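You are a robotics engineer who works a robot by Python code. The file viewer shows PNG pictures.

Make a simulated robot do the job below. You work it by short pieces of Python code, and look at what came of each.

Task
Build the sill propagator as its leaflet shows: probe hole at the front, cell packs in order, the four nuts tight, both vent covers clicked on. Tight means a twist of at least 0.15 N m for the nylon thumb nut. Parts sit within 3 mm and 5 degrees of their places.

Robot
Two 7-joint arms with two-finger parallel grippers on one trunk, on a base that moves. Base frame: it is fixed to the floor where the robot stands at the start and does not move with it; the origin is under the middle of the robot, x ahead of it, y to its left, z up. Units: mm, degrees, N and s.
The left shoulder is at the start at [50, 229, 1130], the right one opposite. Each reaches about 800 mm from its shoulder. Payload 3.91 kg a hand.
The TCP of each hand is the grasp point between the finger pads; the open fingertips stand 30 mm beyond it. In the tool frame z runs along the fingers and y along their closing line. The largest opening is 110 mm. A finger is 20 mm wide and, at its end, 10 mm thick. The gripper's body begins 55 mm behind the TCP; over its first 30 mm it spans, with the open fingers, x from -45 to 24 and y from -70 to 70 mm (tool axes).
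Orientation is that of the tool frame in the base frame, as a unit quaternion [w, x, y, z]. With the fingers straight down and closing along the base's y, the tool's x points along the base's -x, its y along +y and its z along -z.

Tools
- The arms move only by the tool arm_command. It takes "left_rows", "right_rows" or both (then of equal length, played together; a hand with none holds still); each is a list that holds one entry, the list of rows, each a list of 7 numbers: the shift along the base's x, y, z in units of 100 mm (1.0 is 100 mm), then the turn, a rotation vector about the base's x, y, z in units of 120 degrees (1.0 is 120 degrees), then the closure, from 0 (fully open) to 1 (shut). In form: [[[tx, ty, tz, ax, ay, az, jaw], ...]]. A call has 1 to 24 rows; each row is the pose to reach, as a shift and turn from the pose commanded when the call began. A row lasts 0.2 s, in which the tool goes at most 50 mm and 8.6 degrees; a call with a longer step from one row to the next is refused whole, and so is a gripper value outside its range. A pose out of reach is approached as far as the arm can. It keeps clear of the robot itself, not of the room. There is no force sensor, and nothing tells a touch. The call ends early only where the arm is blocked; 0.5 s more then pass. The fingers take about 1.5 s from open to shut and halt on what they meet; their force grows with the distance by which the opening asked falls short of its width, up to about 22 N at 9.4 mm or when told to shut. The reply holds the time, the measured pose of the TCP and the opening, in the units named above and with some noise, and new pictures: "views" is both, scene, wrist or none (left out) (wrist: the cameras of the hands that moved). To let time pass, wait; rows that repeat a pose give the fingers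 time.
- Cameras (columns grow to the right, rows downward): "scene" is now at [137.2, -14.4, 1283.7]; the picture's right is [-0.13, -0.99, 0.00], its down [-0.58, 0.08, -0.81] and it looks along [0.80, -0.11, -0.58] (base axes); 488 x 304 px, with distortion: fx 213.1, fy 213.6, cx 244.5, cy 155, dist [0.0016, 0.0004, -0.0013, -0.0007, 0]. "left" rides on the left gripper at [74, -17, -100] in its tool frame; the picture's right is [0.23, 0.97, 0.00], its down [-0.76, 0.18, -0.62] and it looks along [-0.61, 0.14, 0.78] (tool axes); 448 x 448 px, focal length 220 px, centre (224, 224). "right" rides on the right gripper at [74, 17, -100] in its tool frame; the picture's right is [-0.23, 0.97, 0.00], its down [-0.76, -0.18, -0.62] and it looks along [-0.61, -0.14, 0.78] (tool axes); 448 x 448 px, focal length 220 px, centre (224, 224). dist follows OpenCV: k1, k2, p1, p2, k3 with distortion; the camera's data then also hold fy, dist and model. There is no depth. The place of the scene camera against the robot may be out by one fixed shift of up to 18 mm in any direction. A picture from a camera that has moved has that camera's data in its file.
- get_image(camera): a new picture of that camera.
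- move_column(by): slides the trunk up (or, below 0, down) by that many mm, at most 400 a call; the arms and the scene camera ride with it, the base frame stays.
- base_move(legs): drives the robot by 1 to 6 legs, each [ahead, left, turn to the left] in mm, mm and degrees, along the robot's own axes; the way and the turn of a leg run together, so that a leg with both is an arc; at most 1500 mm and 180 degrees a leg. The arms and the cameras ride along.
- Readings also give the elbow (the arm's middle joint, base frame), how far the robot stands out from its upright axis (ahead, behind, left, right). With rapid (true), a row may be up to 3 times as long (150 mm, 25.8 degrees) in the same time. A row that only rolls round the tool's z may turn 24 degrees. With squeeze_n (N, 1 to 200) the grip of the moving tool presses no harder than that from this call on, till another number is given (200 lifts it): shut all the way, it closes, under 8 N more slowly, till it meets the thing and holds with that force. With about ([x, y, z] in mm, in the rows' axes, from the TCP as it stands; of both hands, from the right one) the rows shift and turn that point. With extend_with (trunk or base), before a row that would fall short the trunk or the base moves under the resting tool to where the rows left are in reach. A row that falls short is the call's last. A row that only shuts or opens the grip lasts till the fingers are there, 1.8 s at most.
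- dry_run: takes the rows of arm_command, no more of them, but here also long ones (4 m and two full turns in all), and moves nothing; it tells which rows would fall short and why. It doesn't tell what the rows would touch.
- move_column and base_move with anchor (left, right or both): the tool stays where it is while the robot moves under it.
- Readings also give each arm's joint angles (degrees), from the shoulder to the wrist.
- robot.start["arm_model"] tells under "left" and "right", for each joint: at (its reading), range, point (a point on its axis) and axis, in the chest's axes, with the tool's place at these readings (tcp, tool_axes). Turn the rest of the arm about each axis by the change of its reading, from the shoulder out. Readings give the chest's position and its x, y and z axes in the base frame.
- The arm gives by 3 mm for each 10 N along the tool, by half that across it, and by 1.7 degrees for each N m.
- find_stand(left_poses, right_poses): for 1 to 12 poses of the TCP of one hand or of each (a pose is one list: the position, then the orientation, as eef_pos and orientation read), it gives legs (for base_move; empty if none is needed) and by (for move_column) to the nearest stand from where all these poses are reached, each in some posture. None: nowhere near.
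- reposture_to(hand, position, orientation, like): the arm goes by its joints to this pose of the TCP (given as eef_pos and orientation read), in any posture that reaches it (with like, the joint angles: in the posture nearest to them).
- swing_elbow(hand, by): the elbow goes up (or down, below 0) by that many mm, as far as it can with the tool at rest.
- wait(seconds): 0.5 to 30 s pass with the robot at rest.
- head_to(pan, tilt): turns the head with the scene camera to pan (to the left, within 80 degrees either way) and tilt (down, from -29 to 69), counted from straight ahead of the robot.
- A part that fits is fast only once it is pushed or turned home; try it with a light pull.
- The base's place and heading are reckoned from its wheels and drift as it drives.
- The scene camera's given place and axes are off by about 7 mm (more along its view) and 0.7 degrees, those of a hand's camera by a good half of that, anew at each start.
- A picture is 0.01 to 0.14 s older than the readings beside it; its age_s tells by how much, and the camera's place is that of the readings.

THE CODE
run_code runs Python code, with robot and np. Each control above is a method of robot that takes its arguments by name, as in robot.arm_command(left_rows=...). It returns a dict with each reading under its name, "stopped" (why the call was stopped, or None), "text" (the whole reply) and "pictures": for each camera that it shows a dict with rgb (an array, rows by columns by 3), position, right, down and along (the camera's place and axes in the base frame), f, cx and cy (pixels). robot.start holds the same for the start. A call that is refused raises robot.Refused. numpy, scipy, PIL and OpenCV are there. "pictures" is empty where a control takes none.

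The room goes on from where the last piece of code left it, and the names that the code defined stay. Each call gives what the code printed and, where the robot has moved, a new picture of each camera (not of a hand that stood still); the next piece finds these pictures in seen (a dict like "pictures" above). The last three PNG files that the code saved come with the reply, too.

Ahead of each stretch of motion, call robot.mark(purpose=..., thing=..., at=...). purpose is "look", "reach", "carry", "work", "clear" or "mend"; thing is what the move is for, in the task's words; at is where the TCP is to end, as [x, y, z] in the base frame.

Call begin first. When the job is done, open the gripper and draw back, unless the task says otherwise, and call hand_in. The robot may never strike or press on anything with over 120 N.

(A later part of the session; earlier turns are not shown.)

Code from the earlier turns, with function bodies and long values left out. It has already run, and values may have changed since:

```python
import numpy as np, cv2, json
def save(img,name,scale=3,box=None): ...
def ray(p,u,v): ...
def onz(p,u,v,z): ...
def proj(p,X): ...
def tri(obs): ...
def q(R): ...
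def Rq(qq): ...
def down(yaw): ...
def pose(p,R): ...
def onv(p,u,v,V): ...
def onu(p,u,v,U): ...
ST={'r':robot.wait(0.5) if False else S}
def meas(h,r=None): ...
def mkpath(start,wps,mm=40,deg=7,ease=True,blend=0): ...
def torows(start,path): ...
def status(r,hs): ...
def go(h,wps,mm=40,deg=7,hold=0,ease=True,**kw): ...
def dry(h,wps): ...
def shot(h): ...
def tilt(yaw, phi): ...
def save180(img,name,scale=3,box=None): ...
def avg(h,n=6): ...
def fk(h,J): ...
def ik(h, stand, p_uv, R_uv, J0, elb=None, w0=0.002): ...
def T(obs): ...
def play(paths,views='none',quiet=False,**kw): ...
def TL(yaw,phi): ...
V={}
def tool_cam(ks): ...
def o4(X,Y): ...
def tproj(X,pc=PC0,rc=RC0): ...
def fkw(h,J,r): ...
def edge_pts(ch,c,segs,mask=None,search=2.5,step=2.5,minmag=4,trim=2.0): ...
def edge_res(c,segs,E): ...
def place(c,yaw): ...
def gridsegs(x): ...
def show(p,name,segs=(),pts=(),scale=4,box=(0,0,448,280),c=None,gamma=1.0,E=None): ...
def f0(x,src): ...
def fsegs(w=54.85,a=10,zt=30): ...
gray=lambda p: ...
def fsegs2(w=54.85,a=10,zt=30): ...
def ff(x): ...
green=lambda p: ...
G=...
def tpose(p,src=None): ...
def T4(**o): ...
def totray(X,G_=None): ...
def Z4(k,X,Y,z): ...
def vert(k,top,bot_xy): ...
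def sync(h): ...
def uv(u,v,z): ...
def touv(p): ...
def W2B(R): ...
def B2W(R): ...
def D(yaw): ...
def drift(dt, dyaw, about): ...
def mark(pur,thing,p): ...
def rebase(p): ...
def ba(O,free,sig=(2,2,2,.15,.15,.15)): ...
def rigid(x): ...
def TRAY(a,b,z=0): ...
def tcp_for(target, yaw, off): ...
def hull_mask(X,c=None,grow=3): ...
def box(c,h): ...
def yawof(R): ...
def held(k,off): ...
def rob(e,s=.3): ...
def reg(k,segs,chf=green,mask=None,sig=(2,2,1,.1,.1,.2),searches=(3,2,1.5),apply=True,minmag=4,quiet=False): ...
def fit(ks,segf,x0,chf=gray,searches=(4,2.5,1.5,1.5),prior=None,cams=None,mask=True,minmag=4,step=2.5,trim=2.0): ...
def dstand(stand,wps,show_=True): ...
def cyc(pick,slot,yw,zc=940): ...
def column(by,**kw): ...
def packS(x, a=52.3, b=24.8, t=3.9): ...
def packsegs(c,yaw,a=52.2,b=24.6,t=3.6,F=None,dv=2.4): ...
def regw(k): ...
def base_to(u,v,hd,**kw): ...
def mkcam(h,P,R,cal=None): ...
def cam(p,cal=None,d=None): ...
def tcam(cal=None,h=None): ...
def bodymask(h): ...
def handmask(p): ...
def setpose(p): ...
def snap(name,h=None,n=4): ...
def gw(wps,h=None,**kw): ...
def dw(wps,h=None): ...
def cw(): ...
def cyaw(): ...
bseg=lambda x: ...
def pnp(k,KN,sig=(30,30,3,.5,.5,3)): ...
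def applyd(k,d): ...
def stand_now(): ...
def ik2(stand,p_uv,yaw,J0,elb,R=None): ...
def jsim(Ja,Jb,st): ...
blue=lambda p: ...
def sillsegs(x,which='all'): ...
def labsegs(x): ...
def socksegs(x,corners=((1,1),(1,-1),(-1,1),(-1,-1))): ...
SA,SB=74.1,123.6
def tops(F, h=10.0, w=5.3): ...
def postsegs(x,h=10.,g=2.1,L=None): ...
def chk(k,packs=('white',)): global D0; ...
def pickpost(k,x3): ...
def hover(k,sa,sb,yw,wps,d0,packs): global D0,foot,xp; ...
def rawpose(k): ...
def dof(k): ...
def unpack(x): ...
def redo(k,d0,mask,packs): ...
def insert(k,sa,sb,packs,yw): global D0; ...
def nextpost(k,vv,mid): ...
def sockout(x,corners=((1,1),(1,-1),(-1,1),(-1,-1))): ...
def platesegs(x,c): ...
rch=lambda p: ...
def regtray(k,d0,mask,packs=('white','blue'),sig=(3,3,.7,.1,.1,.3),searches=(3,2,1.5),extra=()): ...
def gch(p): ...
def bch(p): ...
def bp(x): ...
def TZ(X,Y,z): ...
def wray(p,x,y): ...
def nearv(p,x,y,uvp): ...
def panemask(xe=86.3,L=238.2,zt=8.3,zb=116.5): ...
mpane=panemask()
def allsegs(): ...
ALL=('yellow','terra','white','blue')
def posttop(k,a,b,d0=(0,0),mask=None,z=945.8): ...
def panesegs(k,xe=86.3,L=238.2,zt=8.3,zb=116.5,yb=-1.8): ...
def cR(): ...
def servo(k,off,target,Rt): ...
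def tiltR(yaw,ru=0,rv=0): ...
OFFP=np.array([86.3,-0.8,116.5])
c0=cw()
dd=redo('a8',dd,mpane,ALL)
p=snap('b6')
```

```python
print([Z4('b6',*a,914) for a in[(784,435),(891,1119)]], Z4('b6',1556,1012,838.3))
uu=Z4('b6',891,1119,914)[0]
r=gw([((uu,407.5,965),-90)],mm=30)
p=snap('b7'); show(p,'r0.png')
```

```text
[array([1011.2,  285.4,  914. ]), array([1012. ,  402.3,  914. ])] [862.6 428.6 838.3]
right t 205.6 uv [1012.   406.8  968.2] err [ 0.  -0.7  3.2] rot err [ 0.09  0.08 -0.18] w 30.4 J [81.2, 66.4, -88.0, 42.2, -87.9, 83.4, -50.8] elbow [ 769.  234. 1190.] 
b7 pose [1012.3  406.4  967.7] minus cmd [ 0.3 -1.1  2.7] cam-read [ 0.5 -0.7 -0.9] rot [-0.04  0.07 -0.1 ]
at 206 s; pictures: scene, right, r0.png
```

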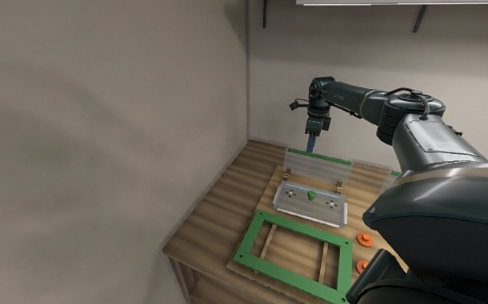

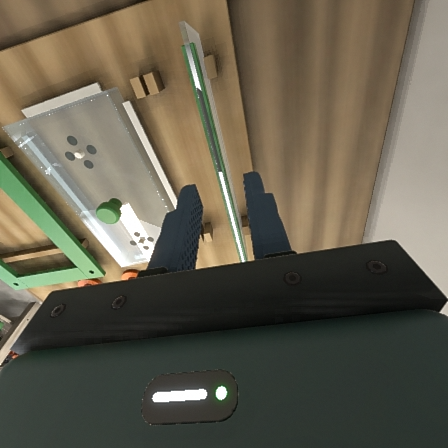

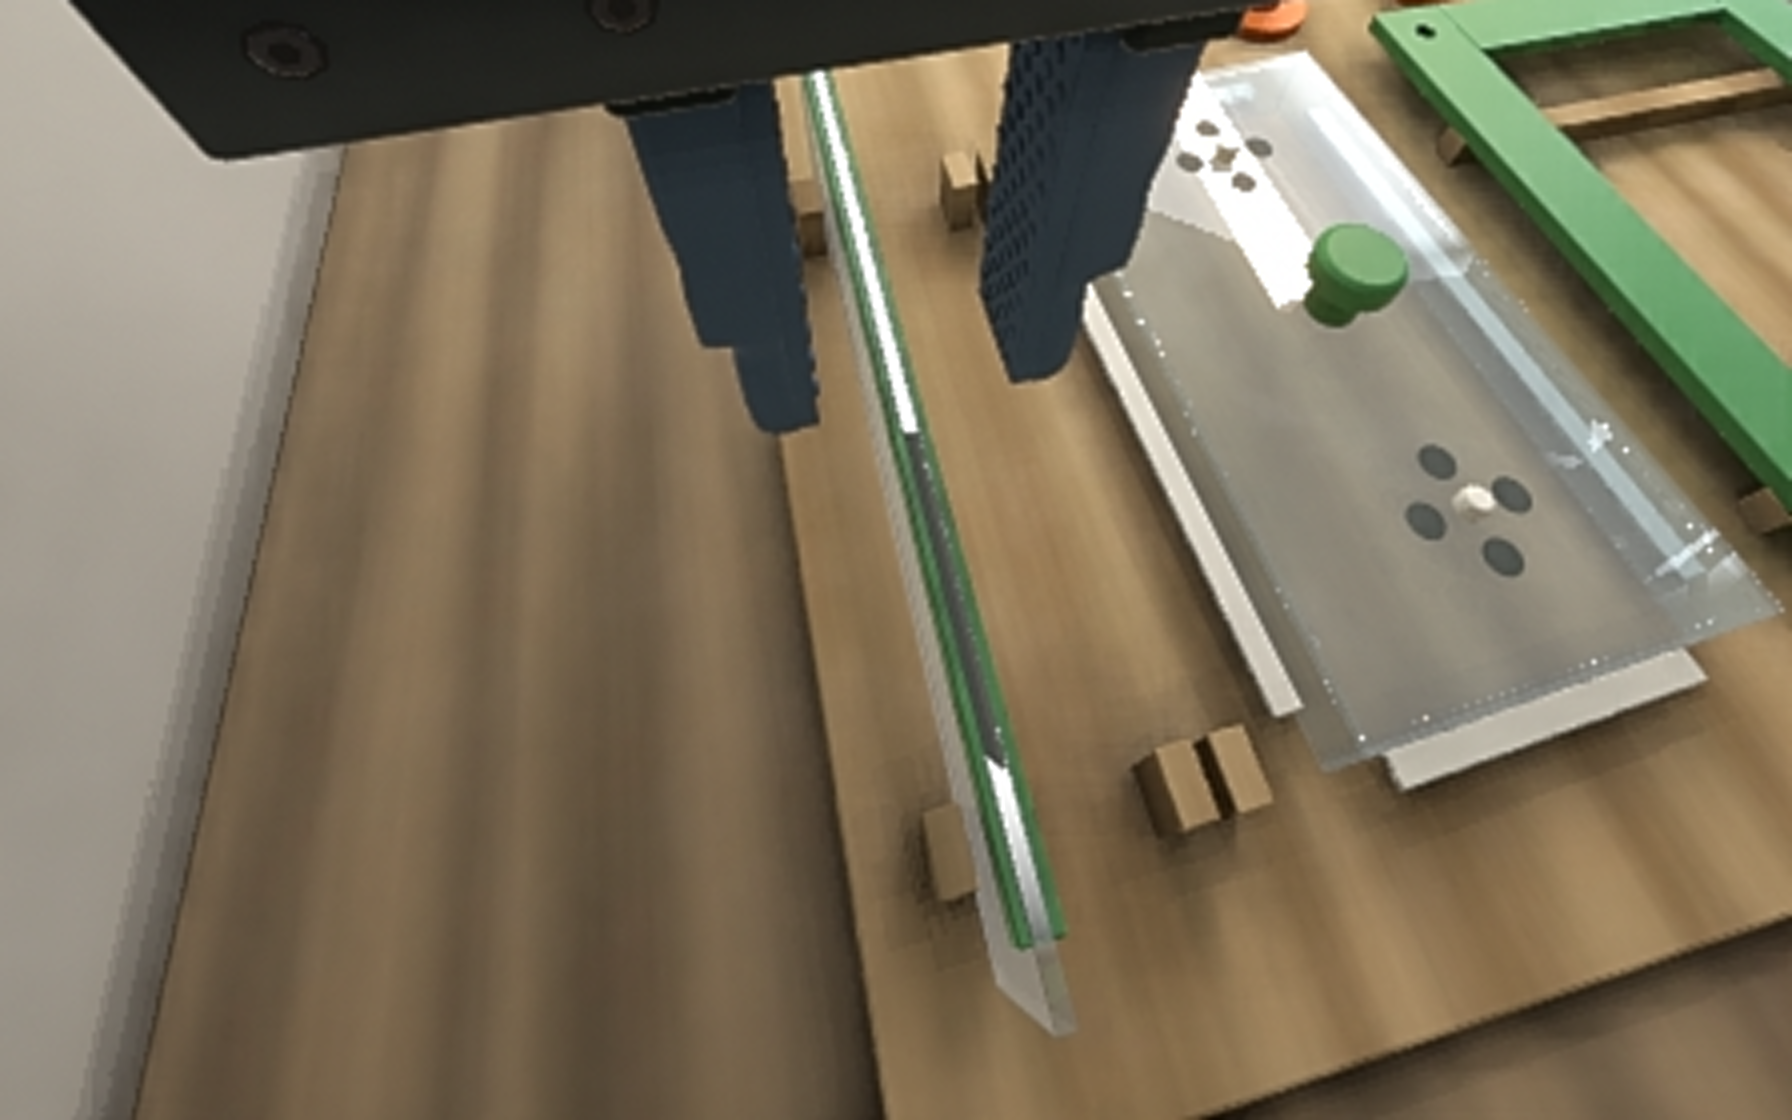

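```python
e=[Z4('b7',*a,914) for a in[(1055,1038),(1077,1030),(818,75)]]; print(e,Z4('b7',997,985,807.5), ST['r']['chest position'])
ue=(e[0]+e[1])/2; ug=ue[0]+(e[2][0]-ue[0])*86/(ue[1]-e[2][1])
tgt=np.array([ug-0.5,ue[1]-86,924.5]); print(tgt)
r=gw([(tgt+[0,0,20],-90),(tgt,-90)],mm=20)
r=gw([(cw(),cyaw(),1.0)],ease=False)
p=snap('b8'); show(p,'r1.png')
mark('carry','plain long pane',TRAY(SA,33,957))
r=gw([(tgt+[0,0,40],-90)],mm=20)
p=snap('b9'); show(p,'r0.png')
```

```text
[array([1013.1,  494.1,  914. ]), array([1010.1,  494. ,  914. ]), array([1011.4,  309.2,  914. ])] [1010.5  493.7  807.5] [266.1, 249.3, 1211.2]
[1011.00695158  408.05        924.5       ]
right t 206.7 uv [1010.3  408.   926.1] err [-0.7 -0.   1.6] rot err [ 0.    0.   -0.18] w 30.4 J [75.5, 64.4, -87.8, 39.5, -85.5, 78.3, -51.9] elbow [ 765.  242. 1173.] 
right t 207.5 uv [1010.3  408.1  926.2] err [-0.7  0.1  1.7] rot err [ 0.    0.   -0.18] w 6.3 J [75.5, 64.4, -87.8, 39.5, -85.5, 78.3, -51.9] elbow [ 765.  242. 1173.] 
b8 pose [1010.2  407.2  925.1] minus cmd [-0.8 -0.8  0.6] cam-read [-0.3 -1.7 -2.2] rot [ 0.09 -0.01 -0.13]
right t 208.6 uv [1010.1  407.4  966.6] err [-0.9 -0.7  2.1] rot err [ 0.    0.   -0.18] w 6.3 J [80.7, 66.6, -87.3, 42.8, -88.2, 83.3, -50.3] elbow [ 766.  235. 1191.] 
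b9 pose [1010.7  407.4  966.1] minus cmd [-0.3 -0.7  1.6] cam-read [ 1.1 -0.  -1. ] rot [-0.03  0.04 -0.17]
at 209 s; pictures: scene, right, r1.png, r0.png
```

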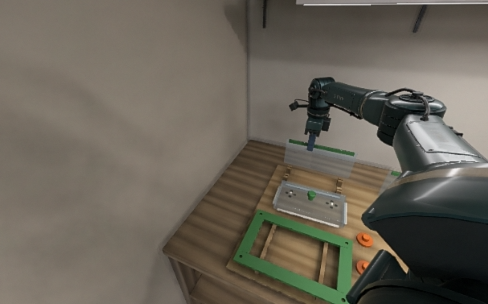

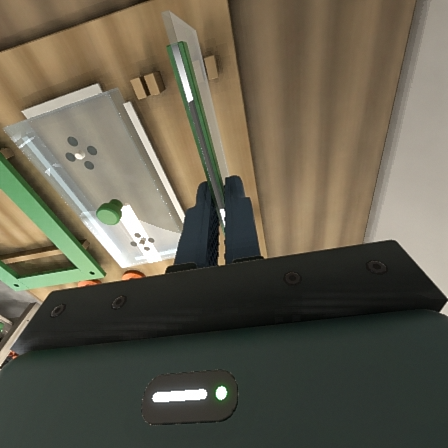

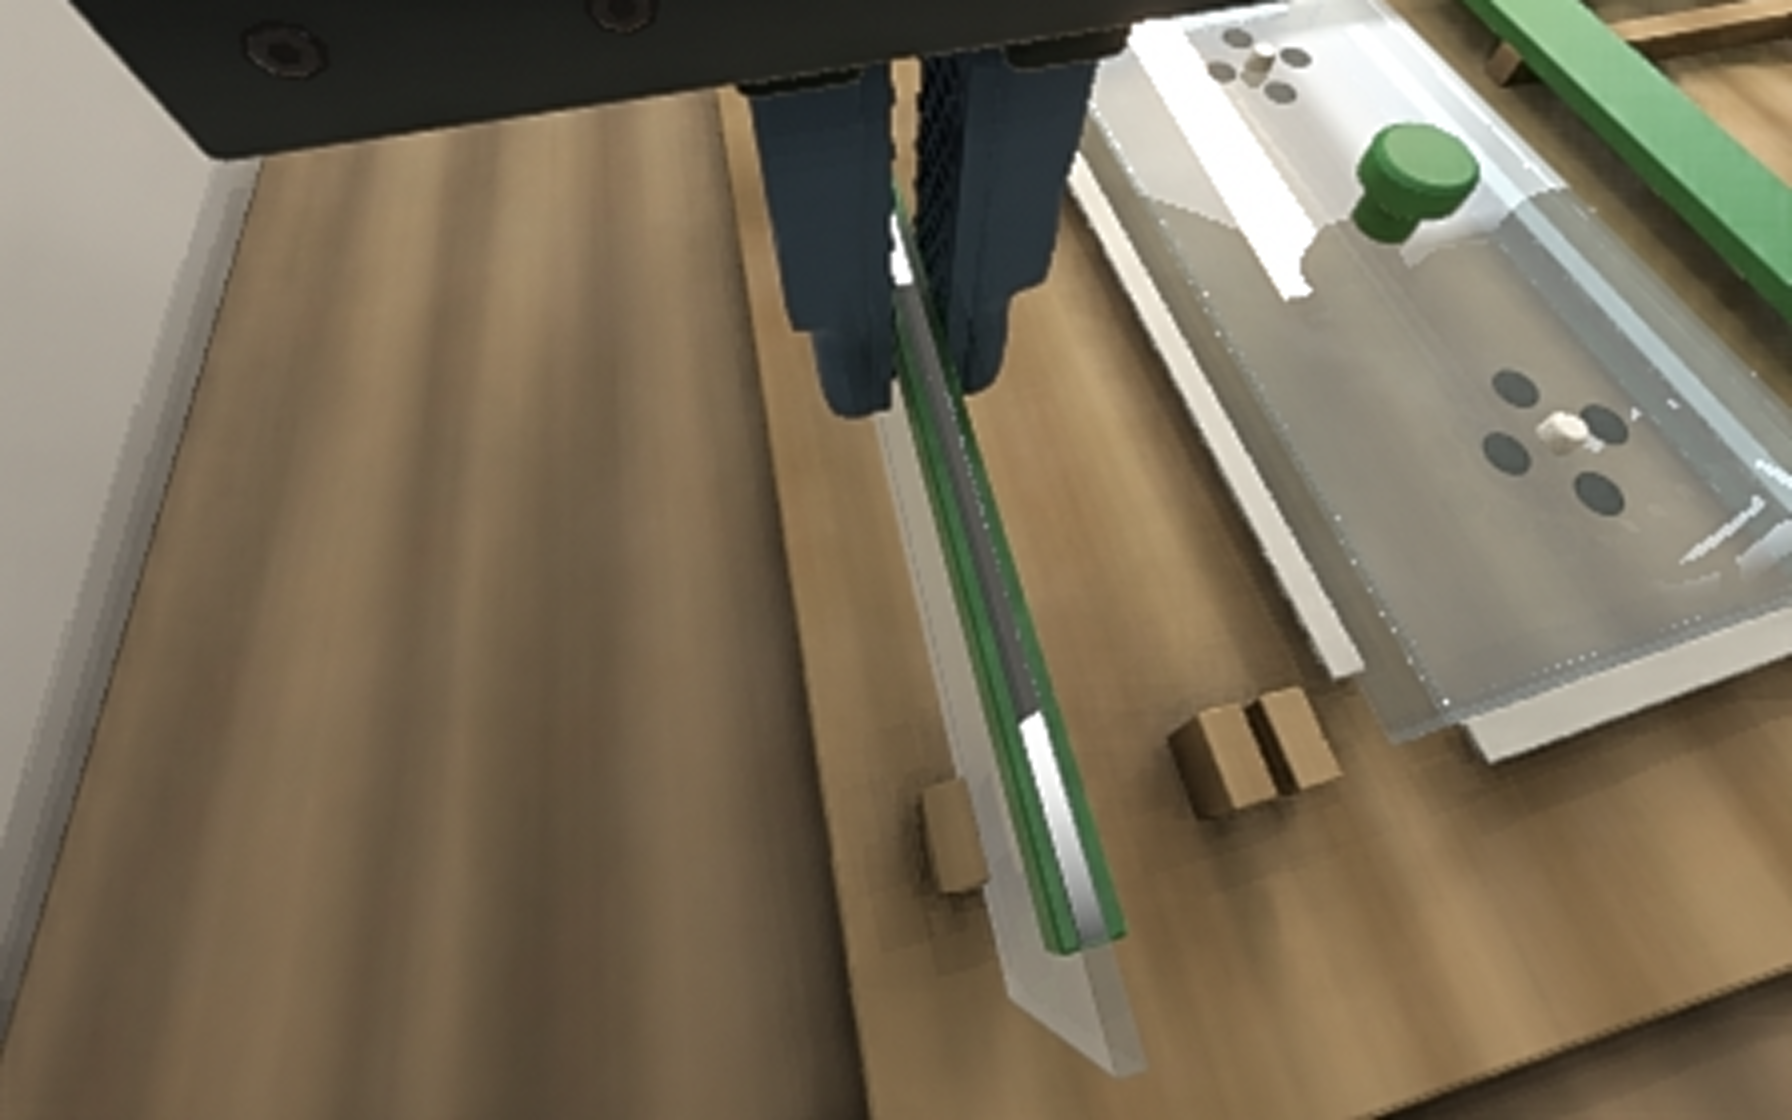

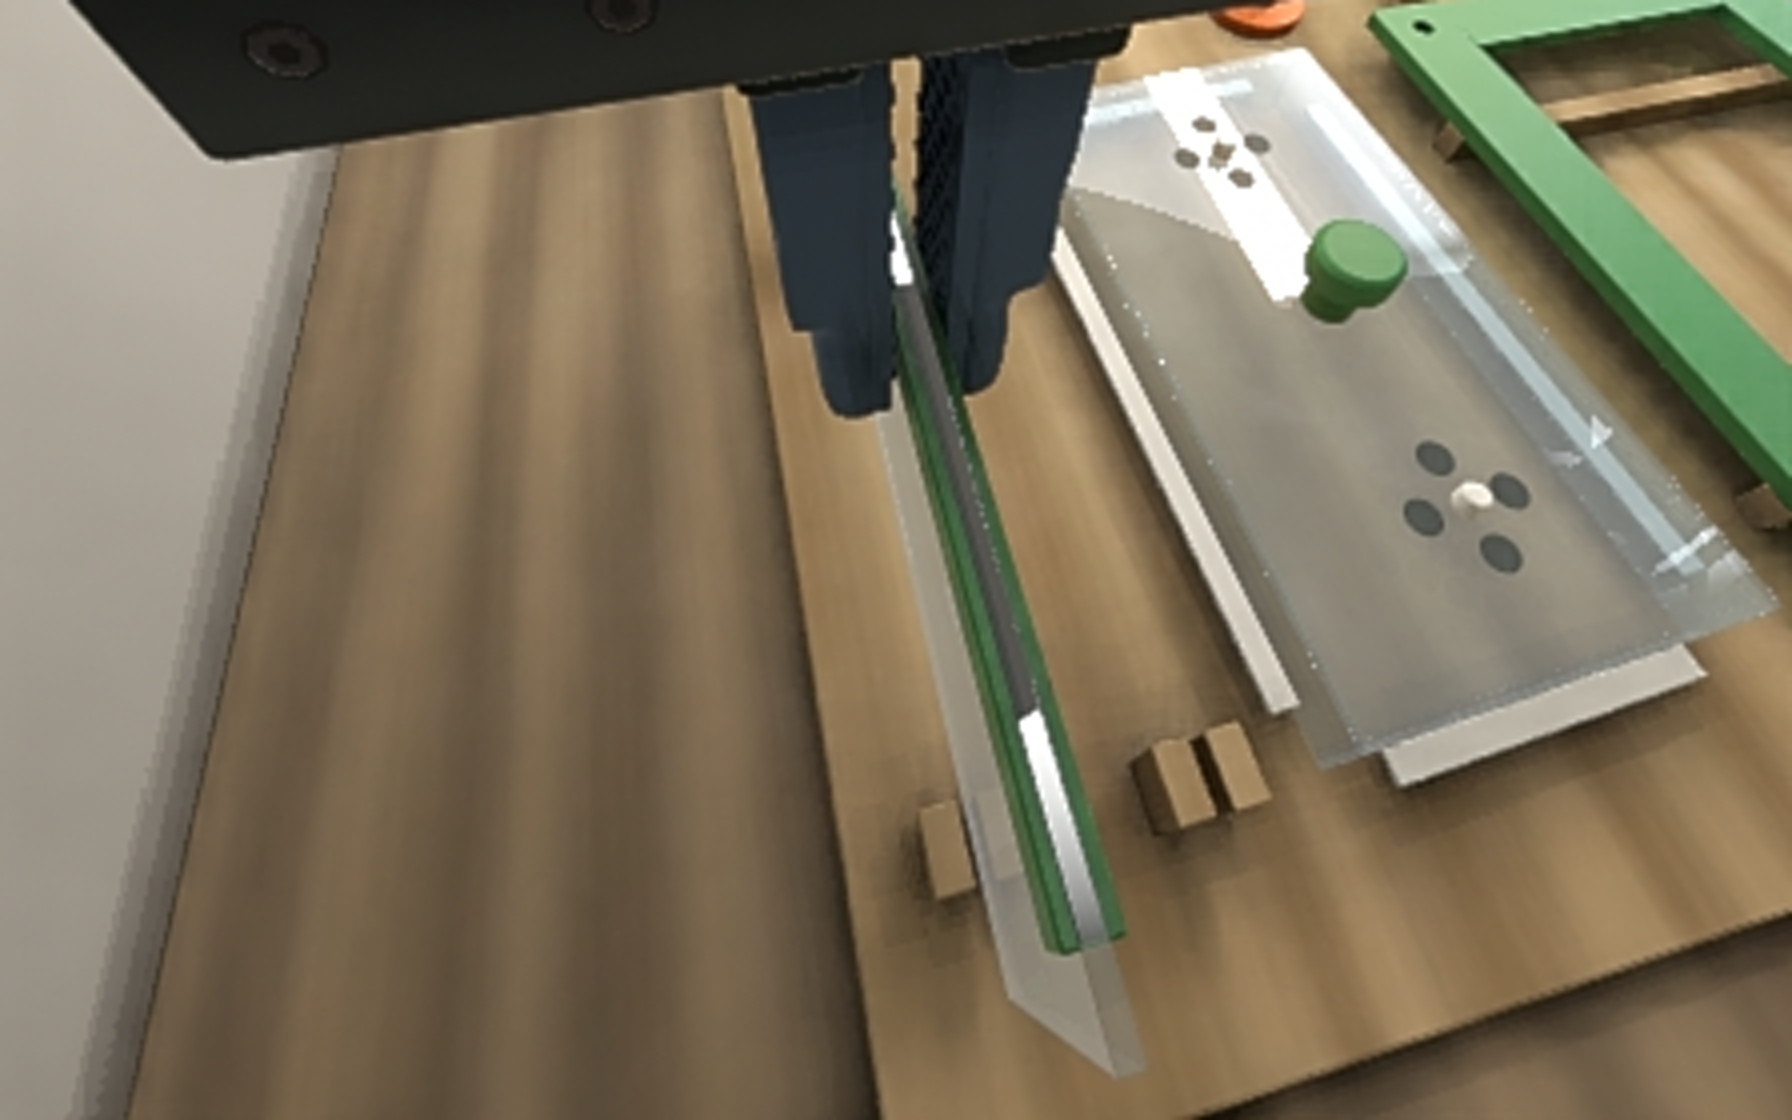

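```python
for z in(11,): print(z,TZ(1117,1078,z),TZ(1146,1069,z))
print(TZ(1009,997,117.8))
OFFP=np.array([87.0,-0.8,117.8]); mpane=panemask(87,238.2,9.6,117.8)
r=gw([((1000,380,1040),-90),((985,330,1096),-90)],mm=40)
r=base_to(231,-55,63.6)
print(cw(),cyaw())
tg=tcp_for(TRAY(SA,119.2,976),-90+G[3],OFFP)+[-2.5,3,0]; print(tg)
wps=[((992,-130,1096),-89.6),(tg,tiltR(-90+G[3]+0.3,-0.4,0))]
if dw(wps):
    r=gw(wps,mm=40)
    p=snap('c9'); show(p,'r0.png',allsegs())
```

```text
11 [87.1   1.03 11.  ] [87.14 -1.73 11.  ]
[ 87.    -0.17 117.8 ]
right t 210.4 uv [ 983.7  330.4 1097.2] err [-1.3  0.4  1.2] rot err [ 0.09  0.08 -0.18] w 6.3 J [95.6, 83.0, -81.1, 63.2, -96.0, 103.2, -46.8] elbow [ 757.  149. 1222.] 
[[-306.82434586004393, -152.4532197884824, 0]]
base uv [232.3 -47.5   0. ] hd 63.8972810096033 None
[ 986.00306092   -1.05669492 1096.7       ] -89.6975064632091
[1000.22839401 -280.44568032 1093.8       ]
every row is in reach
right t 215.8 uv [1002.2 -279.5 1095.8] err [2.  0.9 2. ] rot err [ 0.23 -0.04 -0.33] w 6.4 J [91.5, 104.3, -71.6, 48.6, -103.9, 104.3, -84.5] elbow [ 710. -293. 1216.] 
c9 pose [1002.1 -279.2 1095.3] minus cmd [1.9 1.3 1.5] cam-read [-0.3  0.7 -1. ] rot [ 0.3  -0.14 -0.31]
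at 216 s; pictures: scene, right, left, r0.png
```

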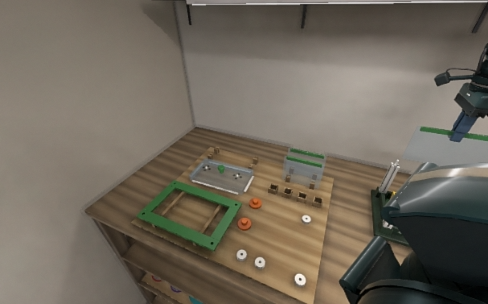

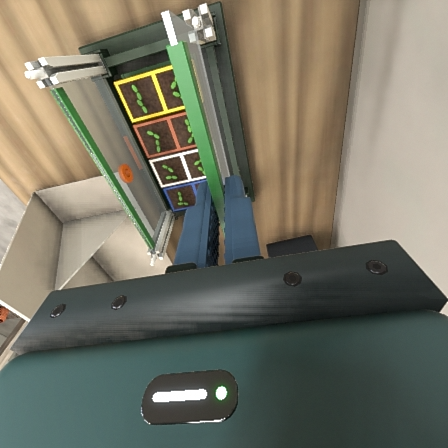

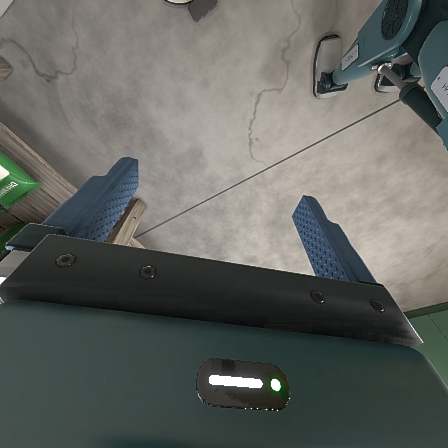

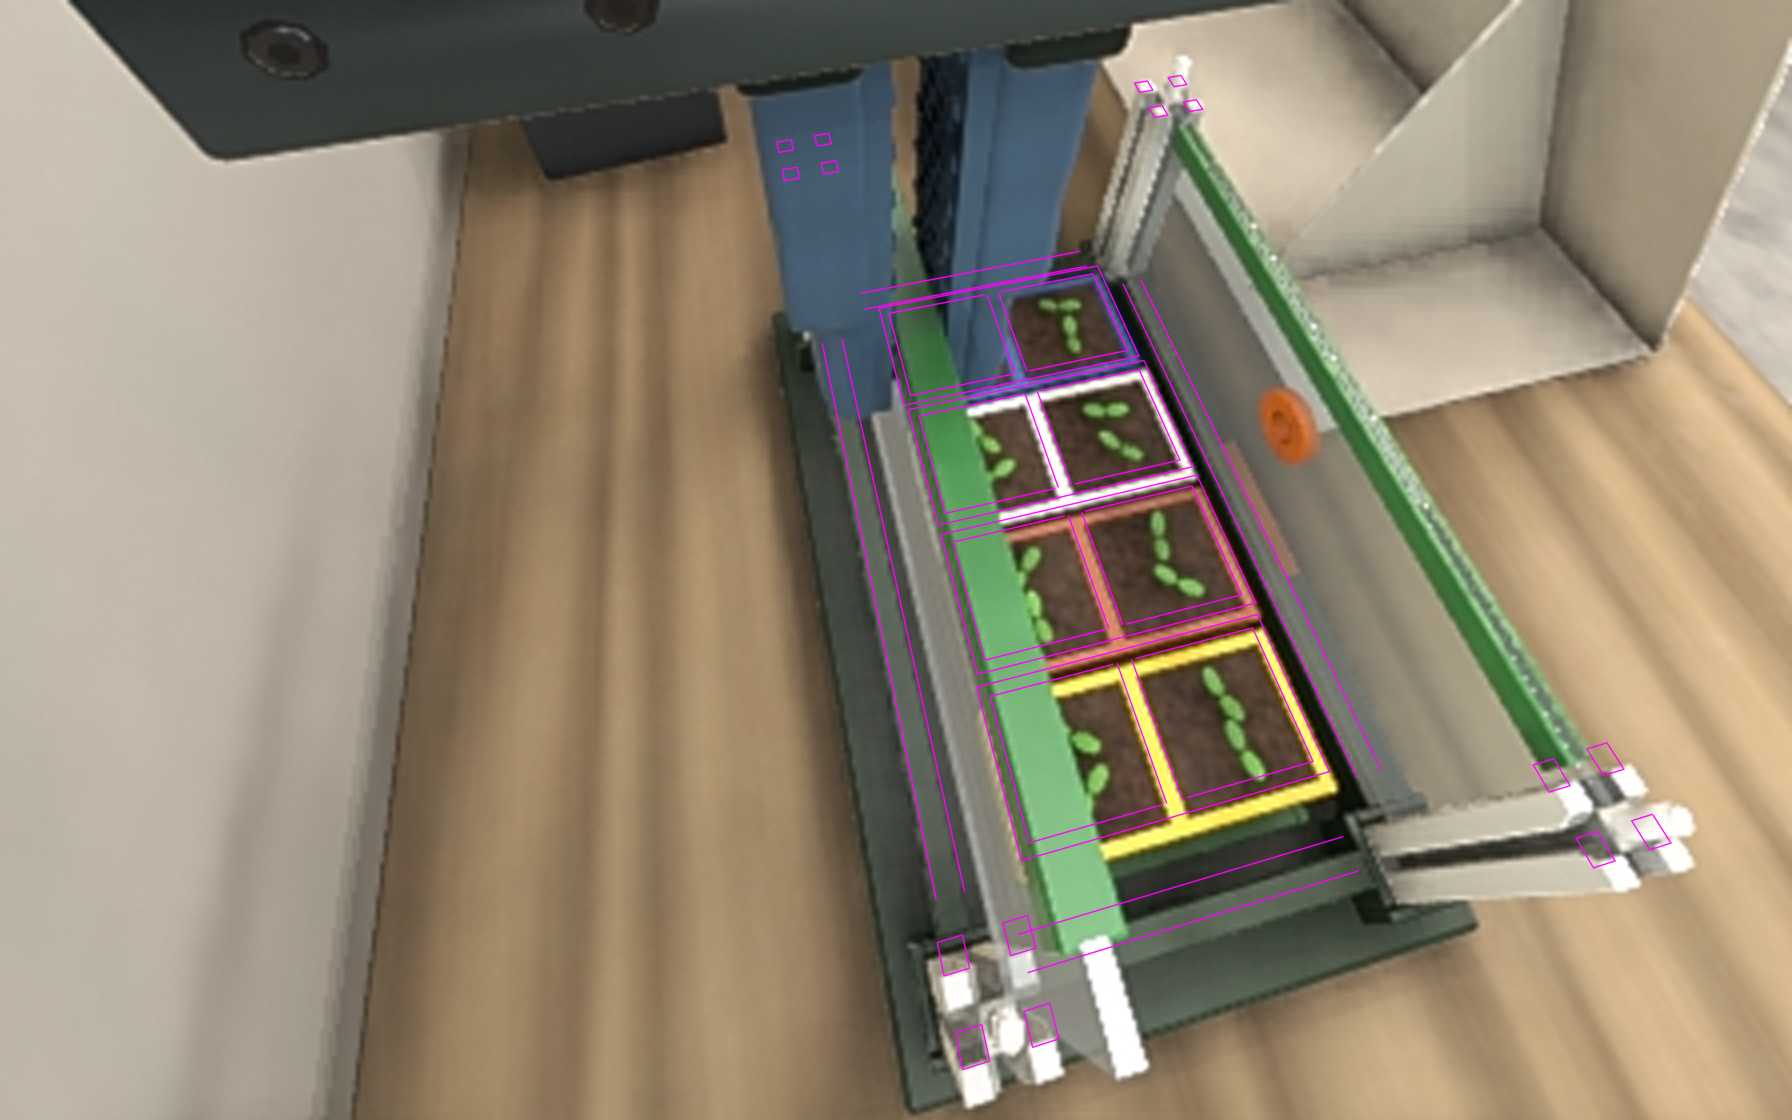

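```python
dd=redo('c9',[1.5,-5,0],mpane,ALL); dd=redo('c9',dd,mpane,ALL)
xb=posttop('c9',1,1,(1.5,0)); xf=posttop('c9',-1,1); xr=posttop('c9',-1,-1)
print('corner',totray(held('c9',OFFP)),'far',totray(held('c9',OFFP-[238.2,0,0])))
show(V['c9'],'r0.png',allsegs())
show(V['c9'],'r1.png',tops(place([xb[0],xb[1],945.8],xb[2]),10.28,5.67)+panesegs('c9',87,238.2,9.6,117.8,-0.8),scale=16,box=(155,0,225,60))
```

```text
regtray [-0.86 -6.02 -1.52  0.12  0.11 -0.24] [134, 114, 95, 32, 206, 110] med 0.14 pose [1001.2 -285.2 1093.8] minus cmd [ 1.  -4.8 -0. ] yaw -89.51 tilt [0.03 0.02]
regtray [-0.86 -6.01 -1.5   0.11  0.11 -0.25] [134, 114, 95, 32, 218, 110] med 0.13 pose [1001.2 -285.2 1093.8] minus cmd [ 1.  -4.8 -0. ] yaw -89.52 tilt [0.03 0.02]
fit [1000.86 -192.4     0.89] n 83 med 0.175
post 1 1 [ 74.2 123.3 945.8] 0.9
fit [ 850.3  -194.01    0.56] n 75 med 0.22
post -1 1 [-76.3 123.6 945.8] 0.6
numpy/_core/fromnumeric.py:3860: RuntimeWarning: Mean of empty slice.
  return _methods._mean(a, axis=axis, dtype=dtype,
numpy/_core/_methods.py:144: RuntimeWarning: invalid value encountered in scalar divide
  ret = ret.dtype.type(ret / rcount)
fit [ 855.77 -441.17    0.74] n 0 med nan
post -1 -1 [ -74.1 -123.6  945.8] 0.7
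corner [ 73.  117.5 976. ] far [  71.9 -120.7  975.9]
at 216 s; pictures: r0.png, r1.png
```

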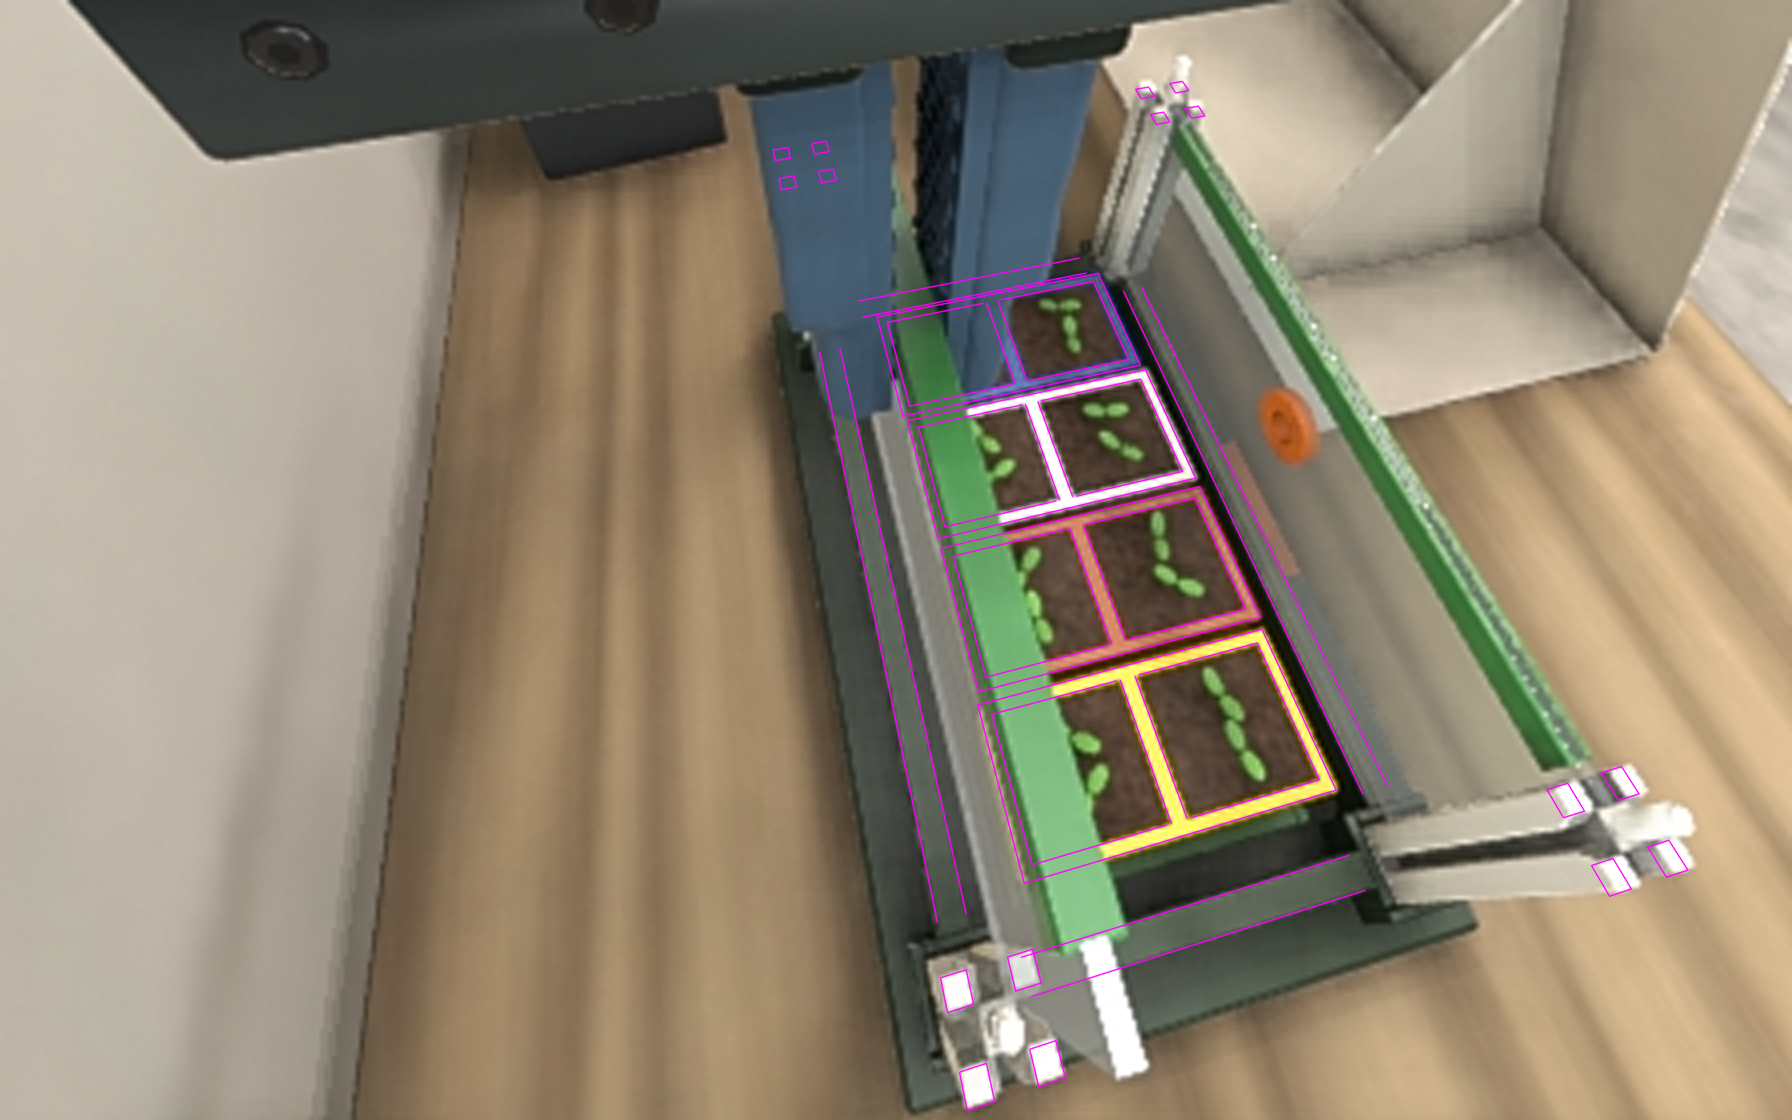

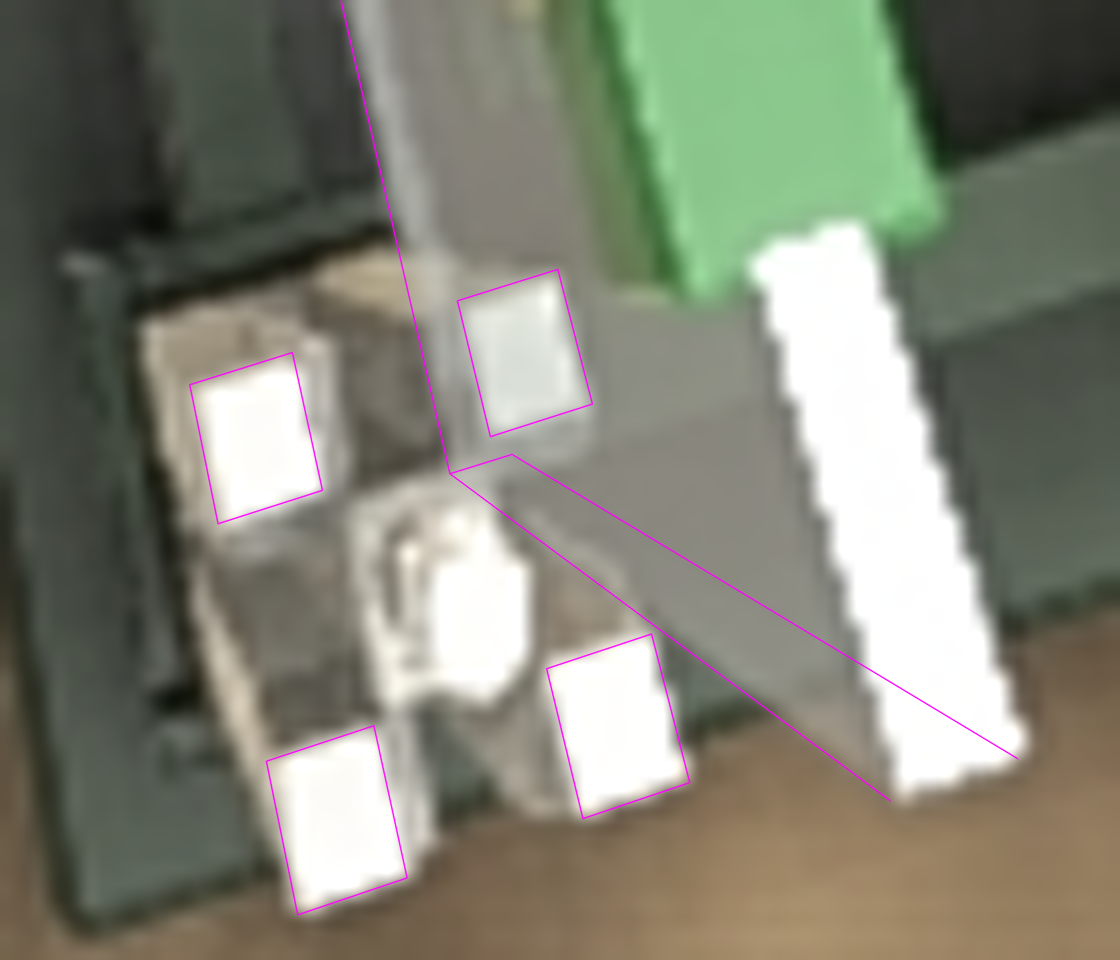

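```python
ZP=949.
xb=posttop('c9',1,1,z=ZP); xf=posttop('c9',-1,1,z=ZP)
Rt=tiltR(-90+G[3],-0.2,0)
P,R=servo('c9',OFFP,TRAY(SA,119.1,971),Rt); print(P-cw())
r=gw([(P,R)],mm=4)
p=snap('c10'); dd=redo('c10',dd,mpane,ALL)
xb=posttop('c10',1,1,z=ZP)
print('corner',totray(held('c10',OFFP)),'far',totray(held('c10',OFFP-[238.2,0,0])))
show(V['c10'],'r1.png',tops(place([xb[0],xb[1],ZP],xb[2]),10.28,5.67)+panesegs('c10',87,238.2,9.6,117.8,-0.8),scale=16,box=(155,0,225,60))
```

```text
fit [1001.1  -192.74    0.82] n 84 med 0.237
post 1 1 [ 74.5 122.9 949. ] 0.8
fit [ 852.49 -194.3     0.43] n 76 med 0.218
post -1 1 [-74.2 123.3 949. ] 0.4
[ 1.51229413  2.06711062 -4.68851012]
right t 216.4 uv [1003.6 -275.1 1089.8] err [1.8 3.3 0.7] rot err [-0.13 -0.31  0.06] w 6.4 J [91.5, 104.6, -73.1, 49.7, -103.1, 103.4, -84.0] elbow [ 707. -292. 1214.] 
c10 pose [1002.7 -275.6 1089.8] minus cmd [1.  2.8 0.7] cam-read [-1.8 -0.9 -0.1] rot [-0.08 -0.29 -0.13]
regtray [-1.23 -6.48 -0.44  0.18  0.09 -0.16] [137, 116, 93, 34, 197, 108] med 0.13 pose [1001.5 -282.  1089.3] minus cmd [-0.3 -3.7  0.2] yaw -88.98 tilt [ 0.17 -0.51]
fit [1001.07 -192.7     0.7 ] n 87 med 0.217
post 1 1 [ 74.4 123.  949. ] 0.7
corner [ 72.8 119.6 970.7] far [  73.9 -118.6  972.9]
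at 216 s; pictures: scene, right, r1.png
```

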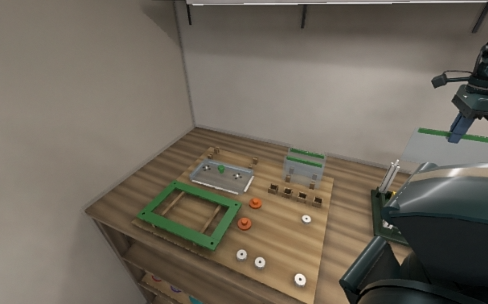

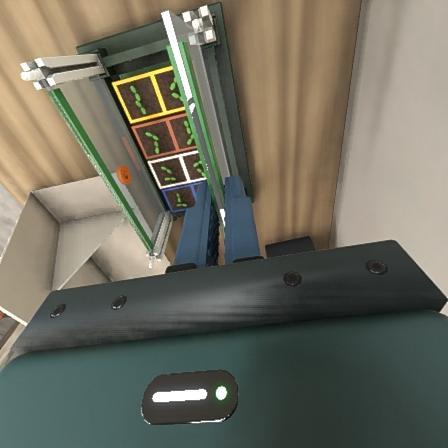

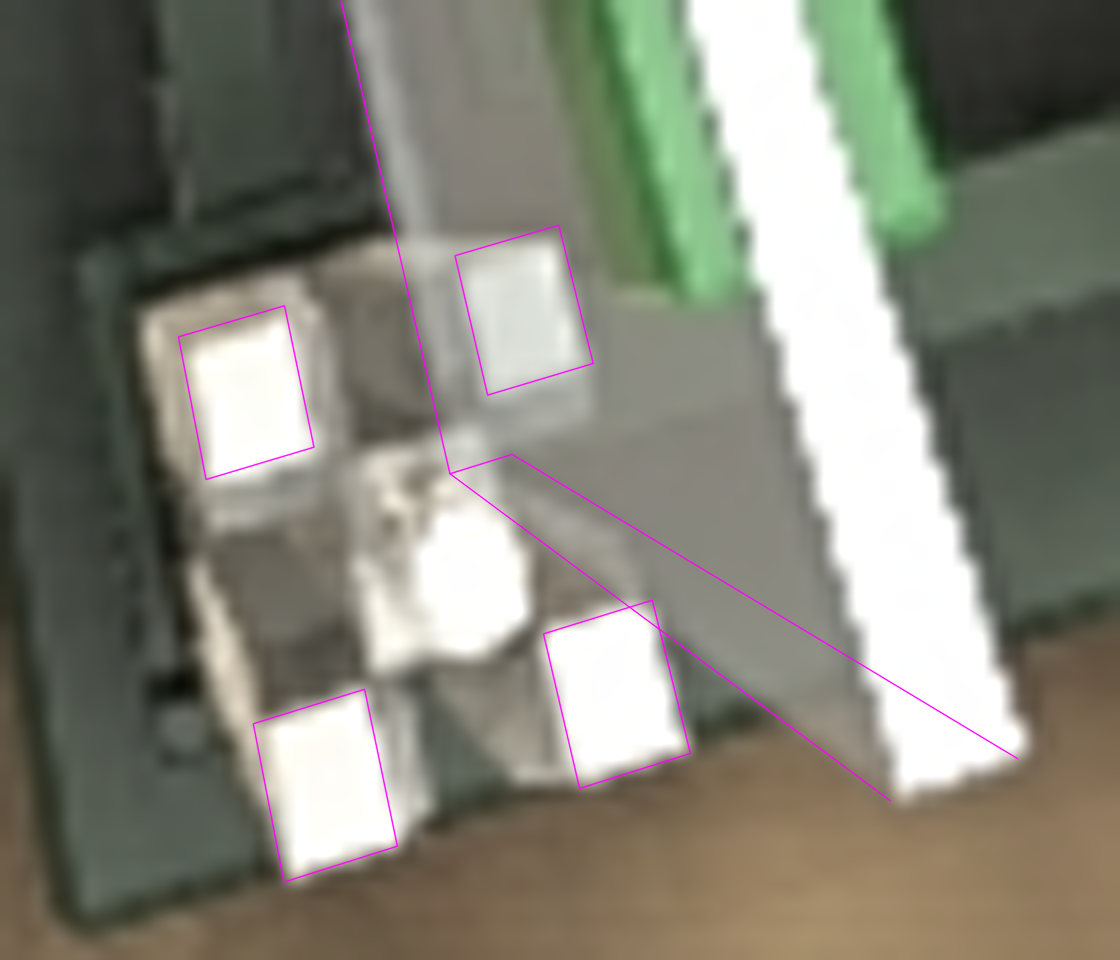

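```python
P,R=servo('c10',OFFP,TRAY(SA+0.2,118.8,970.5),tiltR(-90+G[3],-0.3,0)); print(P-cw())
r=gw([(P,R)],mm=2,hold=2)
p=snap('c11'); dd=redo('c11',dd,mpane,ALL)
xb=posttop('c11',1,1,z=ZP)
print('corner',totray(held('c11',OFFP)),'far',totray(held('c11',OFFP-[238.2,0,0])))
```

```text
[ 1.47329331 -1.18387865 -0.57705549]
right t 217.3 uv [1003.1 -279.6 1090.8] err [-0.1 -0.   2.3] rot err [ 0.12 -0.32 -0.16] w 6.4 J [91.4, 104.2, -72.8, 48.2, -103.1, 103.4, -84.5] elbow [ 713. -288. 1214.] 
c11 pose [1003.3 -279.7 1090.4] minus cmd [ 0.1 -0.2  1.8] cam-read [ 0.3 -0.2 -0.9] rot [ 0.2  -0.22 -0.3 ]
regtray [-0.57 -4.29 -1.23  0.2   0.07 -0.22] [137, 116, 93, 32, 185, 110] med 0.15 pose [1002.7 -284.  1089.1] minus cmd [-0.5 -4.4  0.6] yaw -89.48 tilt [-0.06  0.  ]
fit [1001.26 -192.55    0.61] n 86 med 0.232
post 1 1 [ 74.6 123.1 949. ] 0.6
corner [ 74.3 118.6 971.3] far [  73.4 -119.6  971.3]
at 217 s; pictures: scene
```

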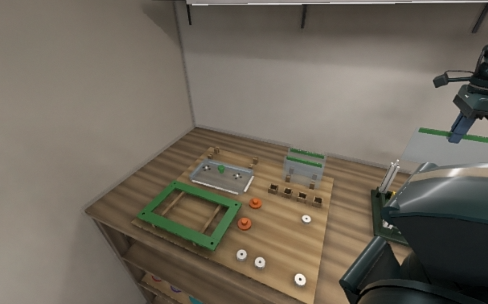

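```python
r=gw([(cw()+[0.1,0.3,-4],cR()),(cw()+[0.2,0.3,-35],cR())],mm=4)
p=snap('c12'); dd=redo('c12',dd,mpane,ALL)
print('corner',totray(held('c12',OFFP)),'far',totray(held('c12',OFFP-[238.2,0,0])))
show(V['c12'],'r0.png',panesegs('c12',87,238.2,9.6,117.8,-0.8))
```

```text
right t 219.9 uv [1005.2 -277.4 1054.1] err [1.8 1.8 0.6] rot err [ 0.12 -0.32 -0.16] w 6.4 J [95.7, 105.3, -83.8, 49.4, -99.0, 97.8, -83.6] elbow [ 703. -296. 1207.] 
c12 pose [1005.  -277.6 1053.7] minus cmd [1.5 1.6 0.1] cam-read [-0.4 -0.4 -0.9] rot [ 0.3  -0.26 -0.41]
regtray [-0.94 -5.77  0.23  0.23  0.08 -0.07] [164, 139, 100, 27, 157, 115] med 0.13 pose [1004.  -283.4 1053.9] minus cmd [ 0.6 -4.1  0.4] yaw -89.45 tilt [-0.02  0.13]
corner [ 75.7 119.5 936.3] far [  74.8 -118.7  935.8]
at 220 s; pictures: scene, right, r0.png
```

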